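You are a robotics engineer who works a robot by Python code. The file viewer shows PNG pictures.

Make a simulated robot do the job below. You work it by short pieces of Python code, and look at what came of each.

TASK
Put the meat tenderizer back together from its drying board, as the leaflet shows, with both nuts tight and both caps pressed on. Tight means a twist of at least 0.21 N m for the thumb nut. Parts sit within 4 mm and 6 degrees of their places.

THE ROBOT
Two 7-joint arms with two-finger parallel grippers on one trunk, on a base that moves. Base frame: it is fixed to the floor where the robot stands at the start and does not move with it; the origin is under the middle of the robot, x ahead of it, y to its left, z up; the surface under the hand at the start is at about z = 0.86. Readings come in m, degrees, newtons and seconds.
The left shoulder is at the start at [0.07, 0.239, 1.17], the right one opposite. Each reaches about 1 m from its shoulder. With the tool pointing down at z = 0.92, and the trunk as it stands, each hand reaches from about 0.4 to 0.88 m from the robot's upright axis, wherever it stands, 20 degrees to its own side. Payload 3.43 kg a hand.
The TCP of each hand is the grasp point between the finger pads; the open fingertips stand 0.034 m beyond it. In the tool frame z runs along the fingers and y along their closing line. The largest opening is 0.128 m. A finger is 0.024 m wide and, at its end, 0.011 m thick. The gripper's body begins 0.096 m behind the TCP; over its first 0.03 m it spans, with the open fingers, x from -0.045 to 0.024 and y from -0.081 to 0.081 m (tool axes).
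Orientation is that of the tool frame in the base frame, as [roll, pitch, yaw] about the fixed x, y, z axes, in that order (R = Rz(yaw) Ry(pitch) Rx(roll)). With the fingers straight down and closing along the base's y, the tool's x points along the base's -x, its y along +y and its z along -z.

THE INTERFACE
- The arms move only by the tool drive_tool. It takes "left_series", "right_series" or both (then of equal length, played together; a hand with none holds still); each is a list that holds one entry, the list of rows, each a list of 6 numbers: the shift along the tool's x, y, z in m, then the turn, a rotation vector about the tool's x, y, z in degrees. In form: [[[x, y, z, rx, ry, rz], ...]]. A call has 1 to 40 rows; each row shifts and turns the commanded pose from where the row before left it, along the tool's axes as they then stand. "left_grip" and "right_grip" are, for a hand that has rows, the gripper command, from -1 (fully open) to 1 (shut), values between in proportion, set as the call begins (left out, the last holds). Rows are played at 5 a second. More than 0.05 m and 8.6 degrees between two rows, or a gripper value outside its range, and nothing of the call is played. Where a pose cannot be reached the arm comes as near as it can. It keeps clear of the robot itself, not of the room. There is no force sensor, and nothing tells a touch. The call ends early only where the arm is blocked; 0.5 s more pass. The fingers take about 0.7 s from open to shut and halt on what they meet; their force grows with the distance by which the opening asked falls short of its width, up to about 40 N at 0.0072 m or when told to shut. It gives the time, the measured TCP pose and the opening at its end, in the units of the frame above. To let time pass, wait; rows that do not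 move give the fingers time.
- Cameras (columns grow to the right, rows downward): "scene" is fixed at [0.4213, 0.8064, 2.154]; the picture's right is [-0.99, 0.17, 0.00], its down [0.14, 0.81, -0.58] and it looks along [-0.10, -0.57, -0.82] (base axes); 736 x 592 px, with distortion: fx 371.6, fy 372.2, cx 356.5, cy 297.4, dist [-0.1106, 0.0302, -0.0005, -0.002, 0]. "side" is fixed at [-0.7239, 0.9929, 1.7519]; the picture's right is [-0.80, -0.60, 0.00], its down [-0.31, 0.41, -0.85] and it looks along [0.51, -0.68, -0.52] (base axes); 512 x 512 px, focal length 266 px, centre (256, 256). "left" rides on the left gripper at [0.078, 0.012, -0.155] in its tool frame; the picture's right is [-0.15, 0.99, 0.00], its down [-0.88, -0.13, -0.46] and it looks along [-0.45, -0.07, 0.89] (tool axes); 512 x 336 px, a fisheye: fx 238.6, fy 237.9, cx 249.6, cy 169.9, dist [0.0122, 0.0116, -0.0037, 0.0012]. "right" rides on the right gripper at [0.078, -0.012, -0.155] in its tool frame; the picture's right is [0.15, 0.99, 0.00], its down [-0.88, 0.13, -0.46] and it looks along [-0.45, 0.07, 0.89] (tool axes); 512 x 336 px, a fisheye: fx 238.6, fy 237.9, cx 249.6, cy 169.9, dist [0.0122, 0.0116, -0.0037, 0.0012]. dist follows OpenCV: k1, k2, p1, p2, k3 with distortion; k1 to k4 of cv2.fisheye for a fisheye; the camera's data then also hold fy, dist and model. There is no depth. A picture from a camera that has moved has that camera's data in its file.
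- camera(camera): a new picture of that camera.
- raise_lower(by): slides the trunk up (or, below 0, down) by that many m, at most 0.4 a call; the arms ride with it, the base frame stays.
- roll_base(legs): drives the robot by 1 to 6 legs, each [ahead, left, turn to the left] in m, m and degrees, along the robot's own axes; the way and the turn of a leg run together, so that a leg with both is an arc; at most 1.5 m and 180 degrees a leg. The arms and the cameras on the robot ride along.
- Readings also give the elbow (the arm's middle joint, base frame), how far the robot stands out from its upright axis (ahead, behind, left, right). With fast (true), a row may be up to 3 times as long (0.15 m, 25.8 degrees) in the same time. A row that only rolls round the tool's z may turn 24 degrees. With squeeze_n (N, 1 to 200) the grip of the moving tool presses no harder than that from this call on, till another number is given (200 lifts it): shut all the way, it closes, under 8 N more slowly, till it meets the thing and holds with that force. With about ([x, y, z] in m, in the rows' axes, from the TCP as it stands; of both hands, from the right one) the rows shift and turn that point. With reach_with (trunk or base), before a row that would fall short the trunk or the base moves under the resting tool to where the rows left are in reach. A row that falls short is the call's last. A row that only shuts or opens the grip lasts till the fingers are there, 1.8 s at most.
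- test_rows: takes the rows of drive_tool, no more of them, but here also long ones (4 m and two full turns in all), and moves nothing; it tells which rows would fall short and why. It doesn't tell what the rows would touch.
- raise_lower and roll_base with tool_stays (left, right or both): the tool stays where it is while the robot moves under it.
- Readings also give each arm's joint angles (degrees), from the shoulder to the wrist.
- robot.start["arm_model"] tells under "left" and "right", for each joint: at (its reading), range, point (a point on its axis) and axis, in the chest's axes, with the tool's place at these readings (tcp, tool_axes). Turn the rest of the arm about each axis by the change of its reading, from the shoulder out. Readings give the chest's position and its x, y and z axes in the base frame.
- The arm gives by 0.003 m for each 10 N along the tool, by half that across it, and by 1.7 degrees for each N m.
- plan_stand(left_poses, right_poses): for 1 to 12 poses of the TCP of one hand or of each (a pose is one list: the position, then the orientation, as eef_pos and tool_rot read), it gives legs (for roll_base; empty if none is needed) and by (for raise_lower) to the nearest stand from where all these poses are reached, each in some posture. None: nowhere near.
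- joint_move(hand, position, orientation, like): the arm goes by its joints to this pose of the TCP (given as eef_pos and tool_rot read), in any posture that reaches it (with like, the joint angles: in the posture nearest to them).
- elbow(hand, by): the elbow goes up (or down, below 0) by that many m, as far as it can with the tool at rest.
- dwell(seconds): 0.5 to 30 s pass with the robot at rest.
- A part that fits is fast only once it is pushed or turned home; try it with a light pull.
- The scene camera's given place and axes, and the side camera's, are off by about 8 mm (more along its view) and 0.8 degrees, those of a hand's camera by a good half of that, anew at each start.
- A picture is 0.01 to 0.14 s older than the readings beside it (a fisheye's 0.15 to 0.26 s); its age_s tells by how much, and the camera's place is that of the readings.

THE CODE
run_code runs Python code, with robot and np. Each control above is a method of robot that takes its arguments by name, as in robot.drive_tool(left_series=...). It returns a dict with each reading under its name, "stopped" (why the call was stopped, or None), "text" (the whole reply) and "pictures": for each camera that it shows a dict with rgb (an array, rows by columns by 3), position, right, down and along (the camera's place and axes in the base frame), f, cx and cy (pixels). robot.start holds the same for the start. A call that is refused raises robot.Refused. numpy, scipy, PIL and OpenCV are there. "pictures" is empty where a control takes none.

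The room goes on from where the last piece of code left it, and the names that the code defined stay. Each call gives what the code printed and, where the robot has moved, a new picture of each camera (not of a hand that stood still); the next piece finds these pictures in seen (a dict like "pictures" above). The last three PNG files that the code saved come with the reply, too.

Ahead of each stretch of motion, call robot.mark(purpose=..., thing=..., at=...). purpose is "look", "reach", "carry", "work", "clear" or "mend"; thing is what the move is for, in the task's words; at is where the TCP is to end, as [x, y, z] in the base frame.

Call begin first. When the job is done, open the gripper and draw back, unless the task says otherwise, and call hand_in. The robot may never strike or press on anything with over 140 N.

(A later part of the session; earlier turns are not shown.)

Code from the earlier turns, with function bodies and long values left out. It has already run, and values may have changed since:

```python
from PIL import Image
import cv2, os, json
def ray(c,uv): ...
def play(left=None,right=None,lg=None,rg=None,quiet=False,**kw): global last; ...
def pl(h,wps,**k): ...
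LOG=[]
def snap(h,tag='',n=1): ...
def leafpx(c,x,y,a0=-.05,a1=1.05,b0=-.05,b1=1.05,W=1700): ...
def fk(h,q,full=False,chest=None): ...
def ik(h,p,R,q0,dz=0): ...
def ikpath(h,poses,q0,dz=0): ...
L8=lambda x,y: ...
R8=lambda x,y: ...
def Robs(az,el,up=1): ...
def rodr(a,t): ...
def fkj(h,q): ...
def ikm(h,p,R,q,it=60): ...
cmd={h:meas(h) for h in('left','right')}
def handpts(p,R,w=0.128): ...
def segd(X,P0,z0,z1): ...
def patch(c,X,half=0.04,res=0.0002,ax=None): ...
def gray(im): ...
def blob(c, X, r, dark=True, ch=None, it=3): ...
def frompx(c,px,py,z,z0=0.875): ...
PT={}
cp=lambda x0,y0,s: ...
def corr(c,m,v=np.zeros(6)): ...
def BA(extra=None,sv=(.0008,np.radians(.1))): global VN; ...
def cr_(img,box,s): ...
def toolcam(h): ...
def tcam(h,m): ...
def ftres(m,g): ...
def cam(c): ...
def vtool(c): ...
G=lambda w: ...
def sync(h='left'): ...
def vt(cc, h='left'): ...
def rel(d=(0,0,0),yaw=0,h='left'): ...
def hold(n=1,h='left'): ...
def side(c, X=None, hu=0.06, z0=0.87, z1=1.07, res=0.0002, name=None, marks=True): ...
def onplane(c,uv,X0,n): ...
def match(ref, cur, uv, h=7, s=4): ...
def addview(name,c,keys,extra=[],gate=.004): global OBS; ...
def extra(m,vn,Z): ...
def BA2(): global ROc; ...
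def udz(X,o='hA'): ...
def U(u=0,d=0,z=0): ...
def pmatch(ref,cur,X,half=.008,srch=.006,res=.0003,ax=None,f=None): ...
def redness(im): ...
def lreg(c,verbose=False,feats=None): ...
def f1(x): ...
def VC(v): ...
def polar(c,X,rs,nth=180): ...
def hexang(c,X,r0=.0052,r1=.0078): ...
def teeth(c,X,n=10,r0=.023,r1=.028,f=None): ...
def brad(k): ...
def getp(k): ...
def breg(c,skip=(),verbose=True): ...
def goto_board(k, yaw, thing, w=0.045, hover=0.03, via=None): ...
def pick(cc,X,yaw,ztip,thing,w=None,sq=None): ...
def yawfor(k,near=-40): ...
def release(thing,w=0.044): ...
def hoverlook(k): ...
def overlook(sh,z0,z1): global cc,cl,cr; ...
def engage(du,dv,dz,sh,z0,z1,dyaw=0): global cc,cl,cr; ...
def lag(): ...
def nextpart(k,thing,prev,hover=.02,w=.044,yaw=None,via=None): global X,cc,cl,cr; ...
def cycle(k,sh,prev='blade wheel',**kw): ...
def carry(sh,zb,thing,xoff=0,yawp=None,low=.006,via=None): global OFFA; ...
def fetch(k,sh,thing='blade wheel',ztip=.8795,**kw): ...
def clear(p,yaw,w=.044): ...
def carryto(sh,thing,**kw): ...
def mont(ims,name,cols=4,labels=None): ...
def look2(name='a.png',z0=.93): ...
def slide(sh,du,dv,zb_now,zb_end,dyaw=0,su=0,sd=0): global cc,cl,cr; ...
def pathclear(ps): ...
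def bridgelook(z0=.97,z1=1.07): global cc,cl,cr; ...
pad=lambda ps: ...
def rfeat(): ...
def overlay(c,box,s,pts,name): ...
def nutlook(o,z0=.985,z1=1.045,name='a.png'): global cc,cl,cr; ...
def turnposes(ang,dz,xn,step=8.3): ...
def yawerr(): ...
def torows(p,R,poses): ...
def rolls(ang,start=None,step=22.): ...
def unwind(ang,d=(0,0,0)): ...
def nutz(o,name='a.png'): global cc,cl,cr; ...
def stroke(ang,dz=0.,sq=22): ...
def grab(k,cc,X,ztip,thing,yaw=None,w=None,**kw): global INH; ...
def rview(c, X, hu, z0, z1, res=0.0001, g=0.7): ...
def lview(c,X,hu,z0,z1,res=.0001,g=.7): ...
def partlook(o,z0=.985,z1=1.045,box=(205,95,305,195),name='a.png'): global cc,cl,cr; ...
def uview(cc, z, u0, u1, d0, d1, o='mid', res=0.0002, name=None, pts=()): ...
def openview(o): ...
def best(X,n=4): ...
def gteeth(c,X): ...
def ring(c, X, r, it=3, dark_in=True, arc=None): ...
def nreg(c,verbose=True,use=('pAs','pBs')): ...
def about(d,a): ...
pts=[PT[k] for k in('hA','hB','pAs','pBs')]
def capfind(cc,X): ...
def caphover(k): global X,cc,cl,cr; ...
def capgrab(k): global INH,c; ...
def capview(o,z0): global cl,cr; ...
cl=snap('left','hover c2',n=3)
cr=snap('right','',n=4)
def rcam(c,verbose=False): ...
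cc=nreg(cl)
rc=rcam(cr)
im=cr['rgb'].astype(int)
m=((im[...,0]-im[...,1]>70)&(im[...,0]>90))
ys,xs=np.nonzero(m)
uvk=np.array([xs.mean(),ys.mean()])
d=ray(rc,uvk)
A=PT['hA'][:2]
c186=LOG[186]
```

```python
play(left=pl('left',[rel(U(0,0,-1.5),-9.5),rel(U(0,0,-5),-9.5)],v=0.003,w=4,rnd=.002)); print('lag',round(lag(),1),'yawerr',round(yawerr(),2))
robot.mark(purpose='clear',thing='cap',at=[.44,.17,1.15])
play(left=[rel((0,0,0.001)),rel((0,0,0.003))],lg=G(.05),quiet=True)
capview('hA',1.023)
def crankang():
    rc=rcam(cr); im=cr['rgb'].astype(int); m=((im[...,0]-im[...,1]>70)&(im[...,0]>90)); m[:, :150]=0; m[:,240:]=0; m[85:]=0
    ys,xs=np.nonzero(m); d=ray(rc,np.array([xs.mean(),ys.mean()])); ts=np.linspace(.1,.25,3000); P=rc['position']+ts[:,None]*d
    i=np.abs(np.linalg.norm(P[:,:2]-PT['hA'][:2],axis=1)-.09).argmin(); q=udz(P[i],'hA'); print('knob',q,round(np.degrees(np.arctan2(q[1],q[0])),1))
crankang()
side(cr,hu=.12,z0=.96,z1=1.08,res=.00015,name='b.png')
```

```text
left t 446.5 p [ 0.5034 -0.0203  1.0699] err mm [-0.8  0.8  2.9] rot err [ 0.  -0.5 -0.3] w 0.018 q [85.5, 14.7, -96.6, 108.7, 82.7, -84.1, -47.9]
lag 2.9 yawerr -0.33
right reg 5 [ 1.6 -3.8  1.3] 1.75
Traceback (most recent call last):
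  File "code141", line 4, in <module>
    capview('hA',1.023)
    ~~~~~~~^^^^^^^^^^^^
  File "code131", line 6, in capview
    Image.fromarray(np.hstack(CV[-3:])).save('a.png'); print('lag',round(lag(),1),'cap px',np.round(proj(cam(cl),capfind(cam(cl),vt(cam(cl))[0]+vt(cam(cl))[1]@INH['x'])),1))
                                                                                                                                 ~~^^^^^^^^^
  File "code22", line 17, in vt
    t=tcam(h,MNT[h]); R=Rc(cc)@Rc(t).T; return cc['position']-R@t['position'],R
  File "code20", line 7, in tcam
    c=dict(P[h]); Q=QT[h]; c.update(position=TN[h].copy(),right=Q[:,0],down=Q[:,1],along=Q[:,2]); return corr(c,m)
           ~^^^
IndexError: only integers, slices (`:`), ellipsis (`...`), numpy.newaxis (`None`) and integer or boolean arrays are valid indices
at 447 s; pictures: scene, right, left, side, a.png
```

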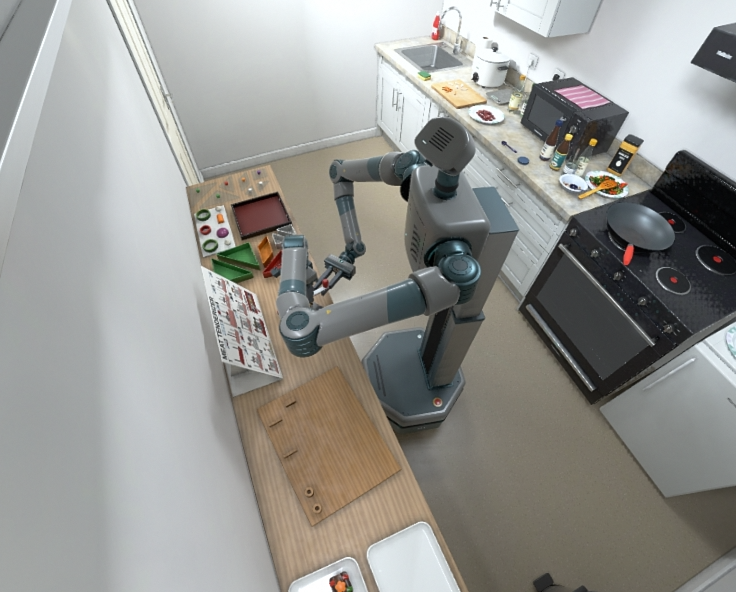

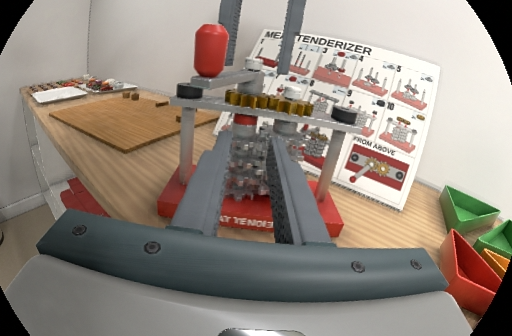

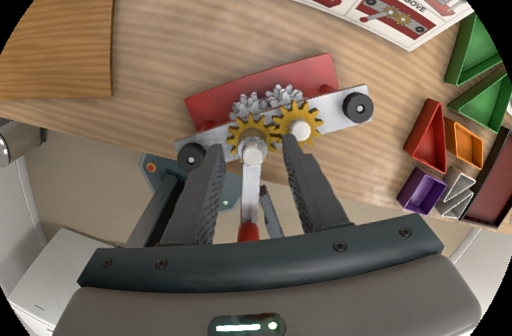

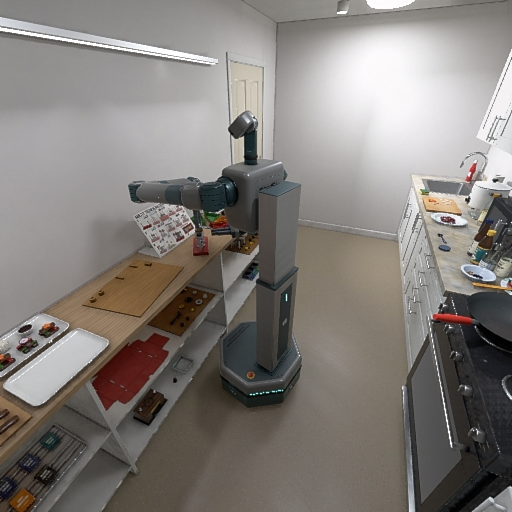

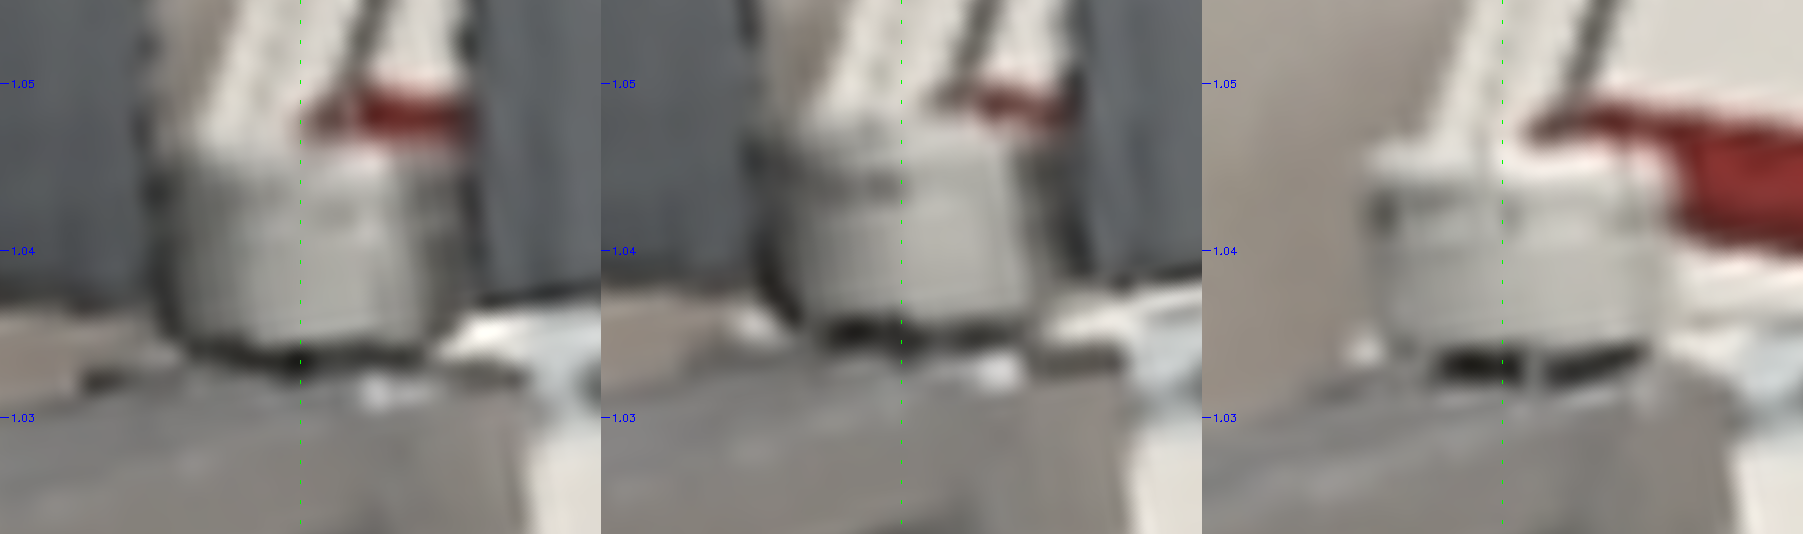

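```python
P=robot.start['pictures']
def crankang():
    rc=rcam(cr); im=cr['rgb'].astype(int); m=((im[...,0]-im[...,1]>70)&(im[...,0]>90)); m[:, :150]=0; m[:,240:]=0; m[85:]=0
    ys,xs=np.nonzero(m); d=ray(rc,np.array([xs.mean(),ys.mean()])); ts=np.linspace(.1,.25,3000); PP=rc['position']+ts[:,None]*d
    i=np.abs(np.linalg.norm(PP[:,:2]-PT['hA'][:2],axis=1)-.09).argmin(); q=udz(PP[i],'hA'); print('knob',q,round(np.degrees(np.arctan2(q[1],q[0])),1))
crankang()
Ls=[c for c in LOG if c['h']=='left']
cl=snap('left','end',n=4)
ims=[uview(nreg(c_),1.0085,-.06,.06,-.05,.035,res=.00014,pts=pts) for c_ in (Ls[-2],cl)]
Image.fromarray(np.hstack(ims)).save('a.png')
side(cr,hu=.12,z0=.96,z1=1.08,res=.00015,name='b.png')
```

```text
knob [ -29.9  -84.9 1050.6] -109.4
nut reg [-0.6  1.6  1.9] [-0.04 -0.02  0.21] [[0.02, 0.0], [-0.03, 0.02]]
nut reg [0.5 2.7 1.9] [-0.07  0.01  0.01] [[0.02, 0.01], [-0.02, 0.02]]
at 447 s; pictures: a.png, b.png
```

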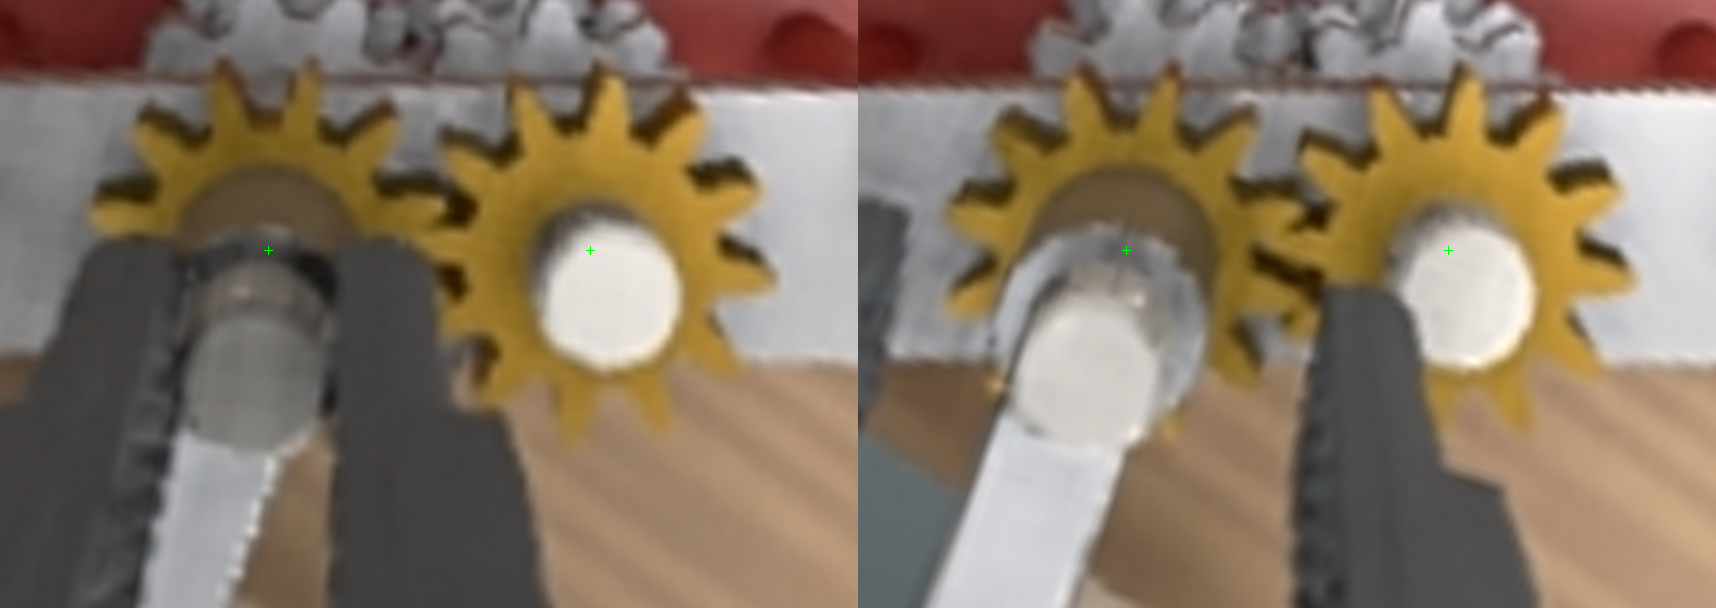

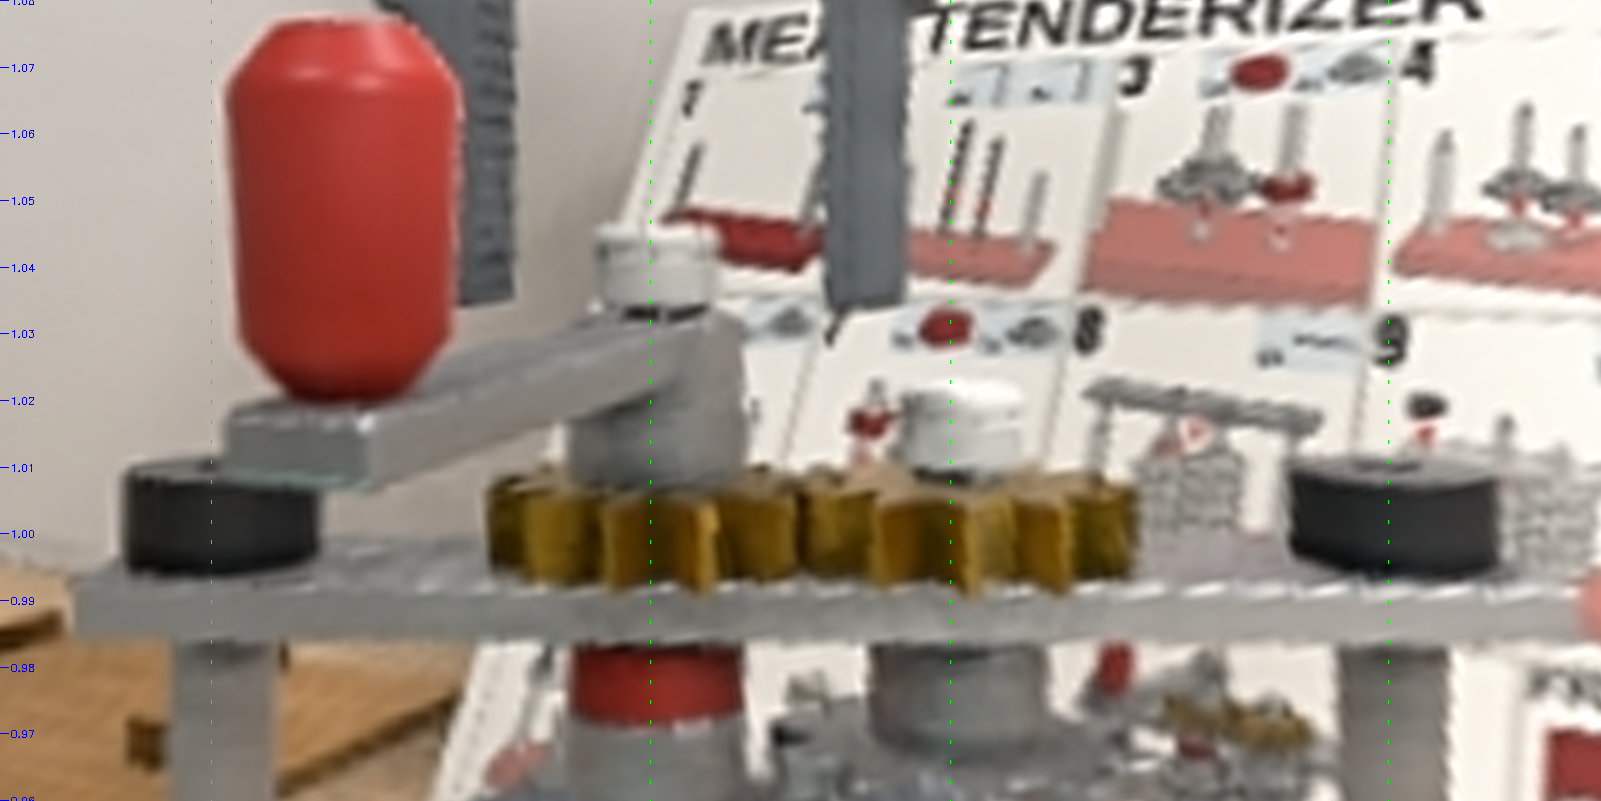

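```python
p0,R0_=cmd['left']
ps=pl('left',[(np.array([p0[0],p0[1],1.14]),R0_),(np.array([.47,.15,1.17]),R0_)],v=.035,rnd=.03,ease=2)
pr=pl('right',[rel(U(0,-85,15),h='right')],v=.02,ease=2,n=len(ps))
print(len(ps),pathclear(ps)); 
t=robot.test_rows(left_series=[torows(*cmd['left'],ps)],right_series=[torows(*cmd['right'],pr)])['text']; print(t); assert 'every' in t
robot.mark(purpose='clear',thing='meat tenderizer',at=list(ps[-1][0]))
play(left=ps,right=pr,lg=G(.09),rg=G(.09))
cl=snap('left','end',n=4); cr=snap('right','end',n=4); cr['reg']=cam(cr)
side(cr,hu=.13,z0=.86,z1=1.08,res=.0002,name='b.png',marks=False)
Image.fromarray(np.hstack([cv2.resize(c_['rgb'],None,fx=1.9,fy=1.9,interpolation=cv2.INTER_CUBIC) for c_ in(cl,cr)])).save('a.png')
sc=robot.camera(camera='scene')['pictures']['scene']['rgb']; s0=robot.start['pictures']['scene']['rgb']
Image.fromarray(np.hstack([cr_(s0,(170,150,450,592),3),cr_(sc,(170,150,450,592),3)])).save('c.png')
```

```text
10 0.199
every row is in reach
left t 450.6 p [0.4697 0.1532 1.1687] err mm [-0.3  3.2 -1.3] rot err [ 0.1 -0.1 -0.3] w 0.0897 q [93.2, 39.8, -91.0, 127.6, 92.3, -89.3, -54.8]
right t 450.6 p [ 0.3753 -0.1679  0.9902] err mm [-0.9 -0.9  1.8] rot err [0.4 0.2 0.4] w 0.0897 q [45.1, 60.5, -122.4, 121.4, -100.3, -55.8, -44.7]
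at 451 s; pictures: scene, right, left, side, b.png, a.png, c.png
```

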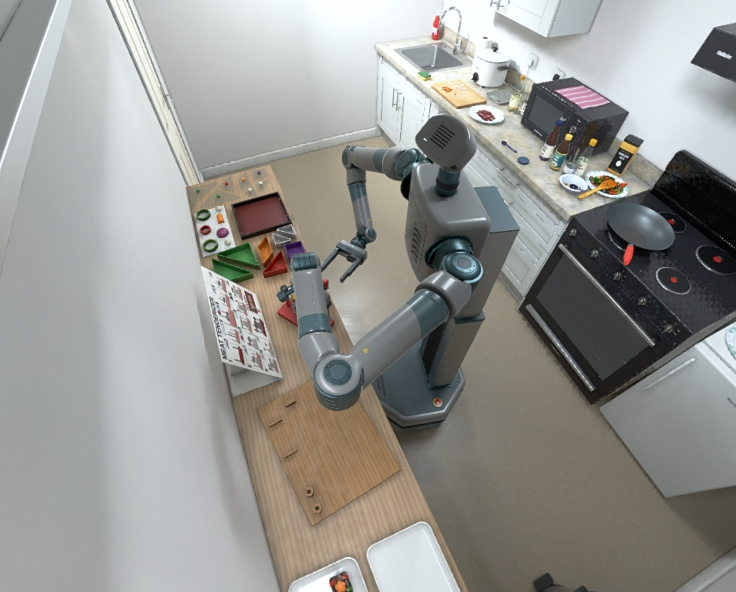

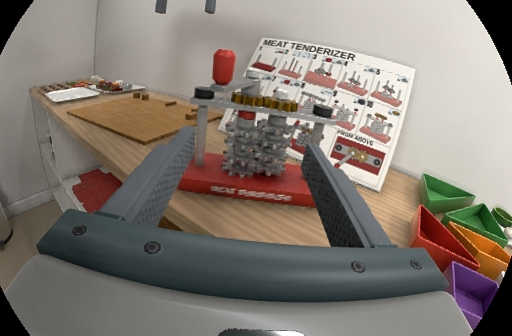

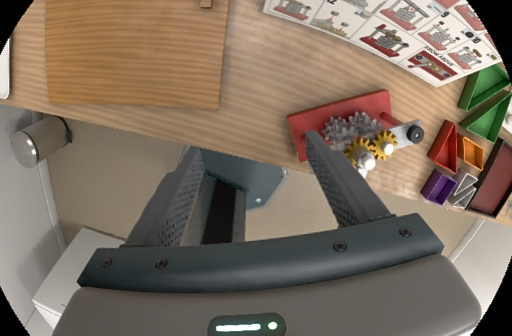

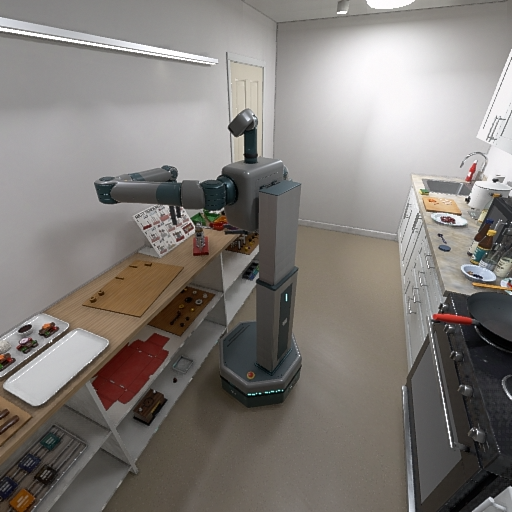

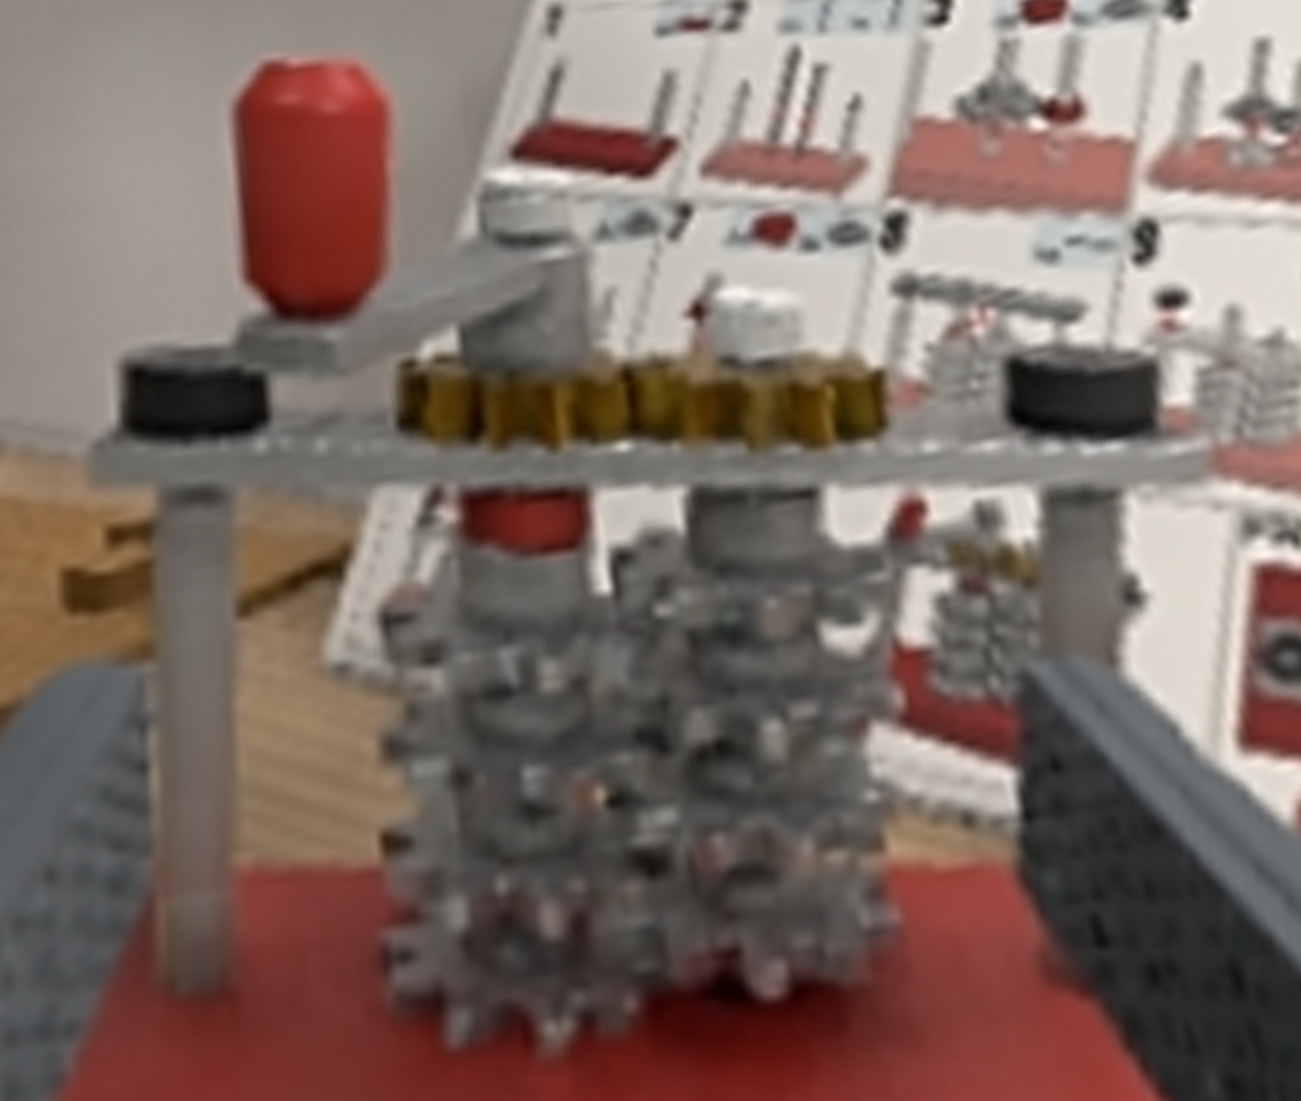

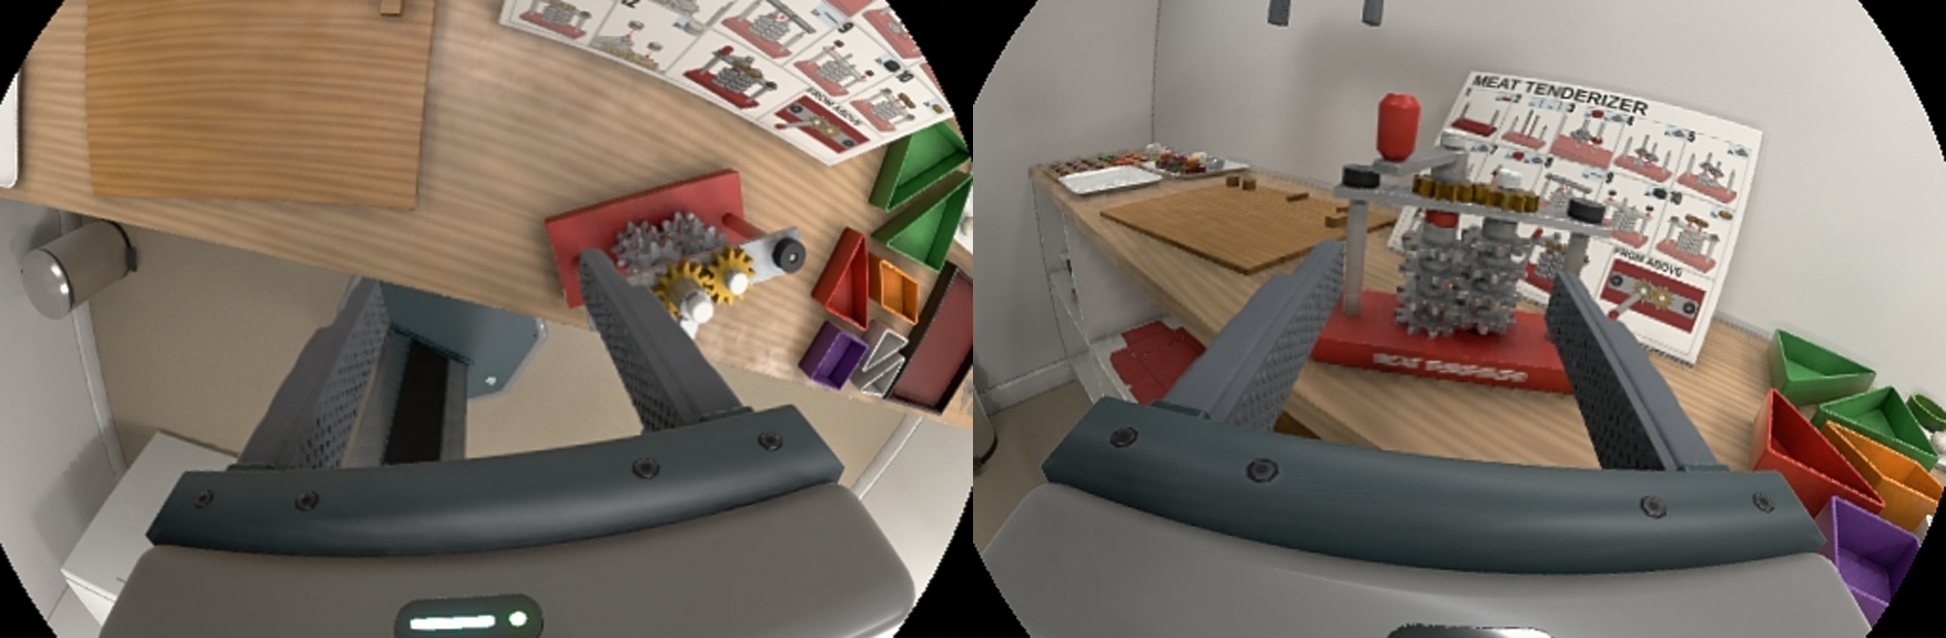

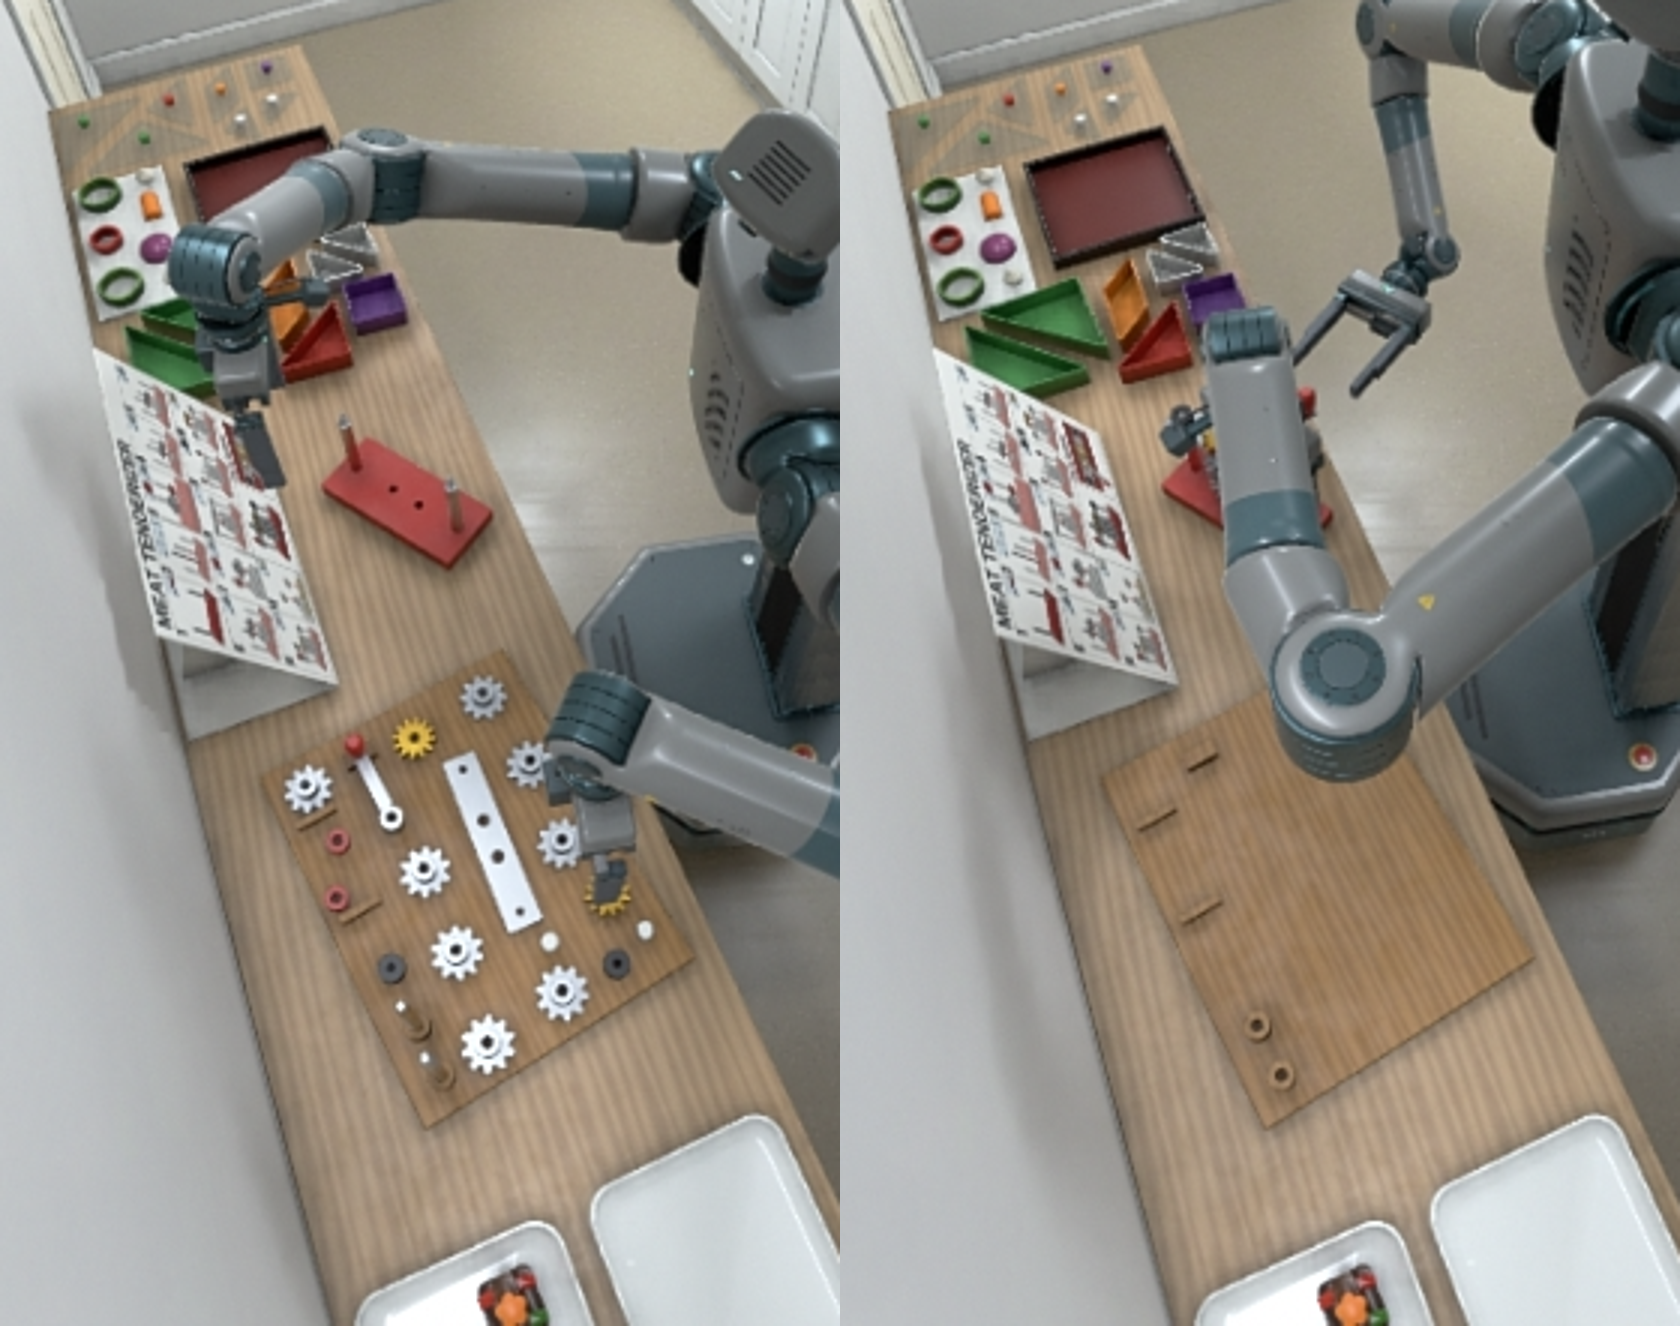

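Request:
hand_in()

```text
Handed in.
```

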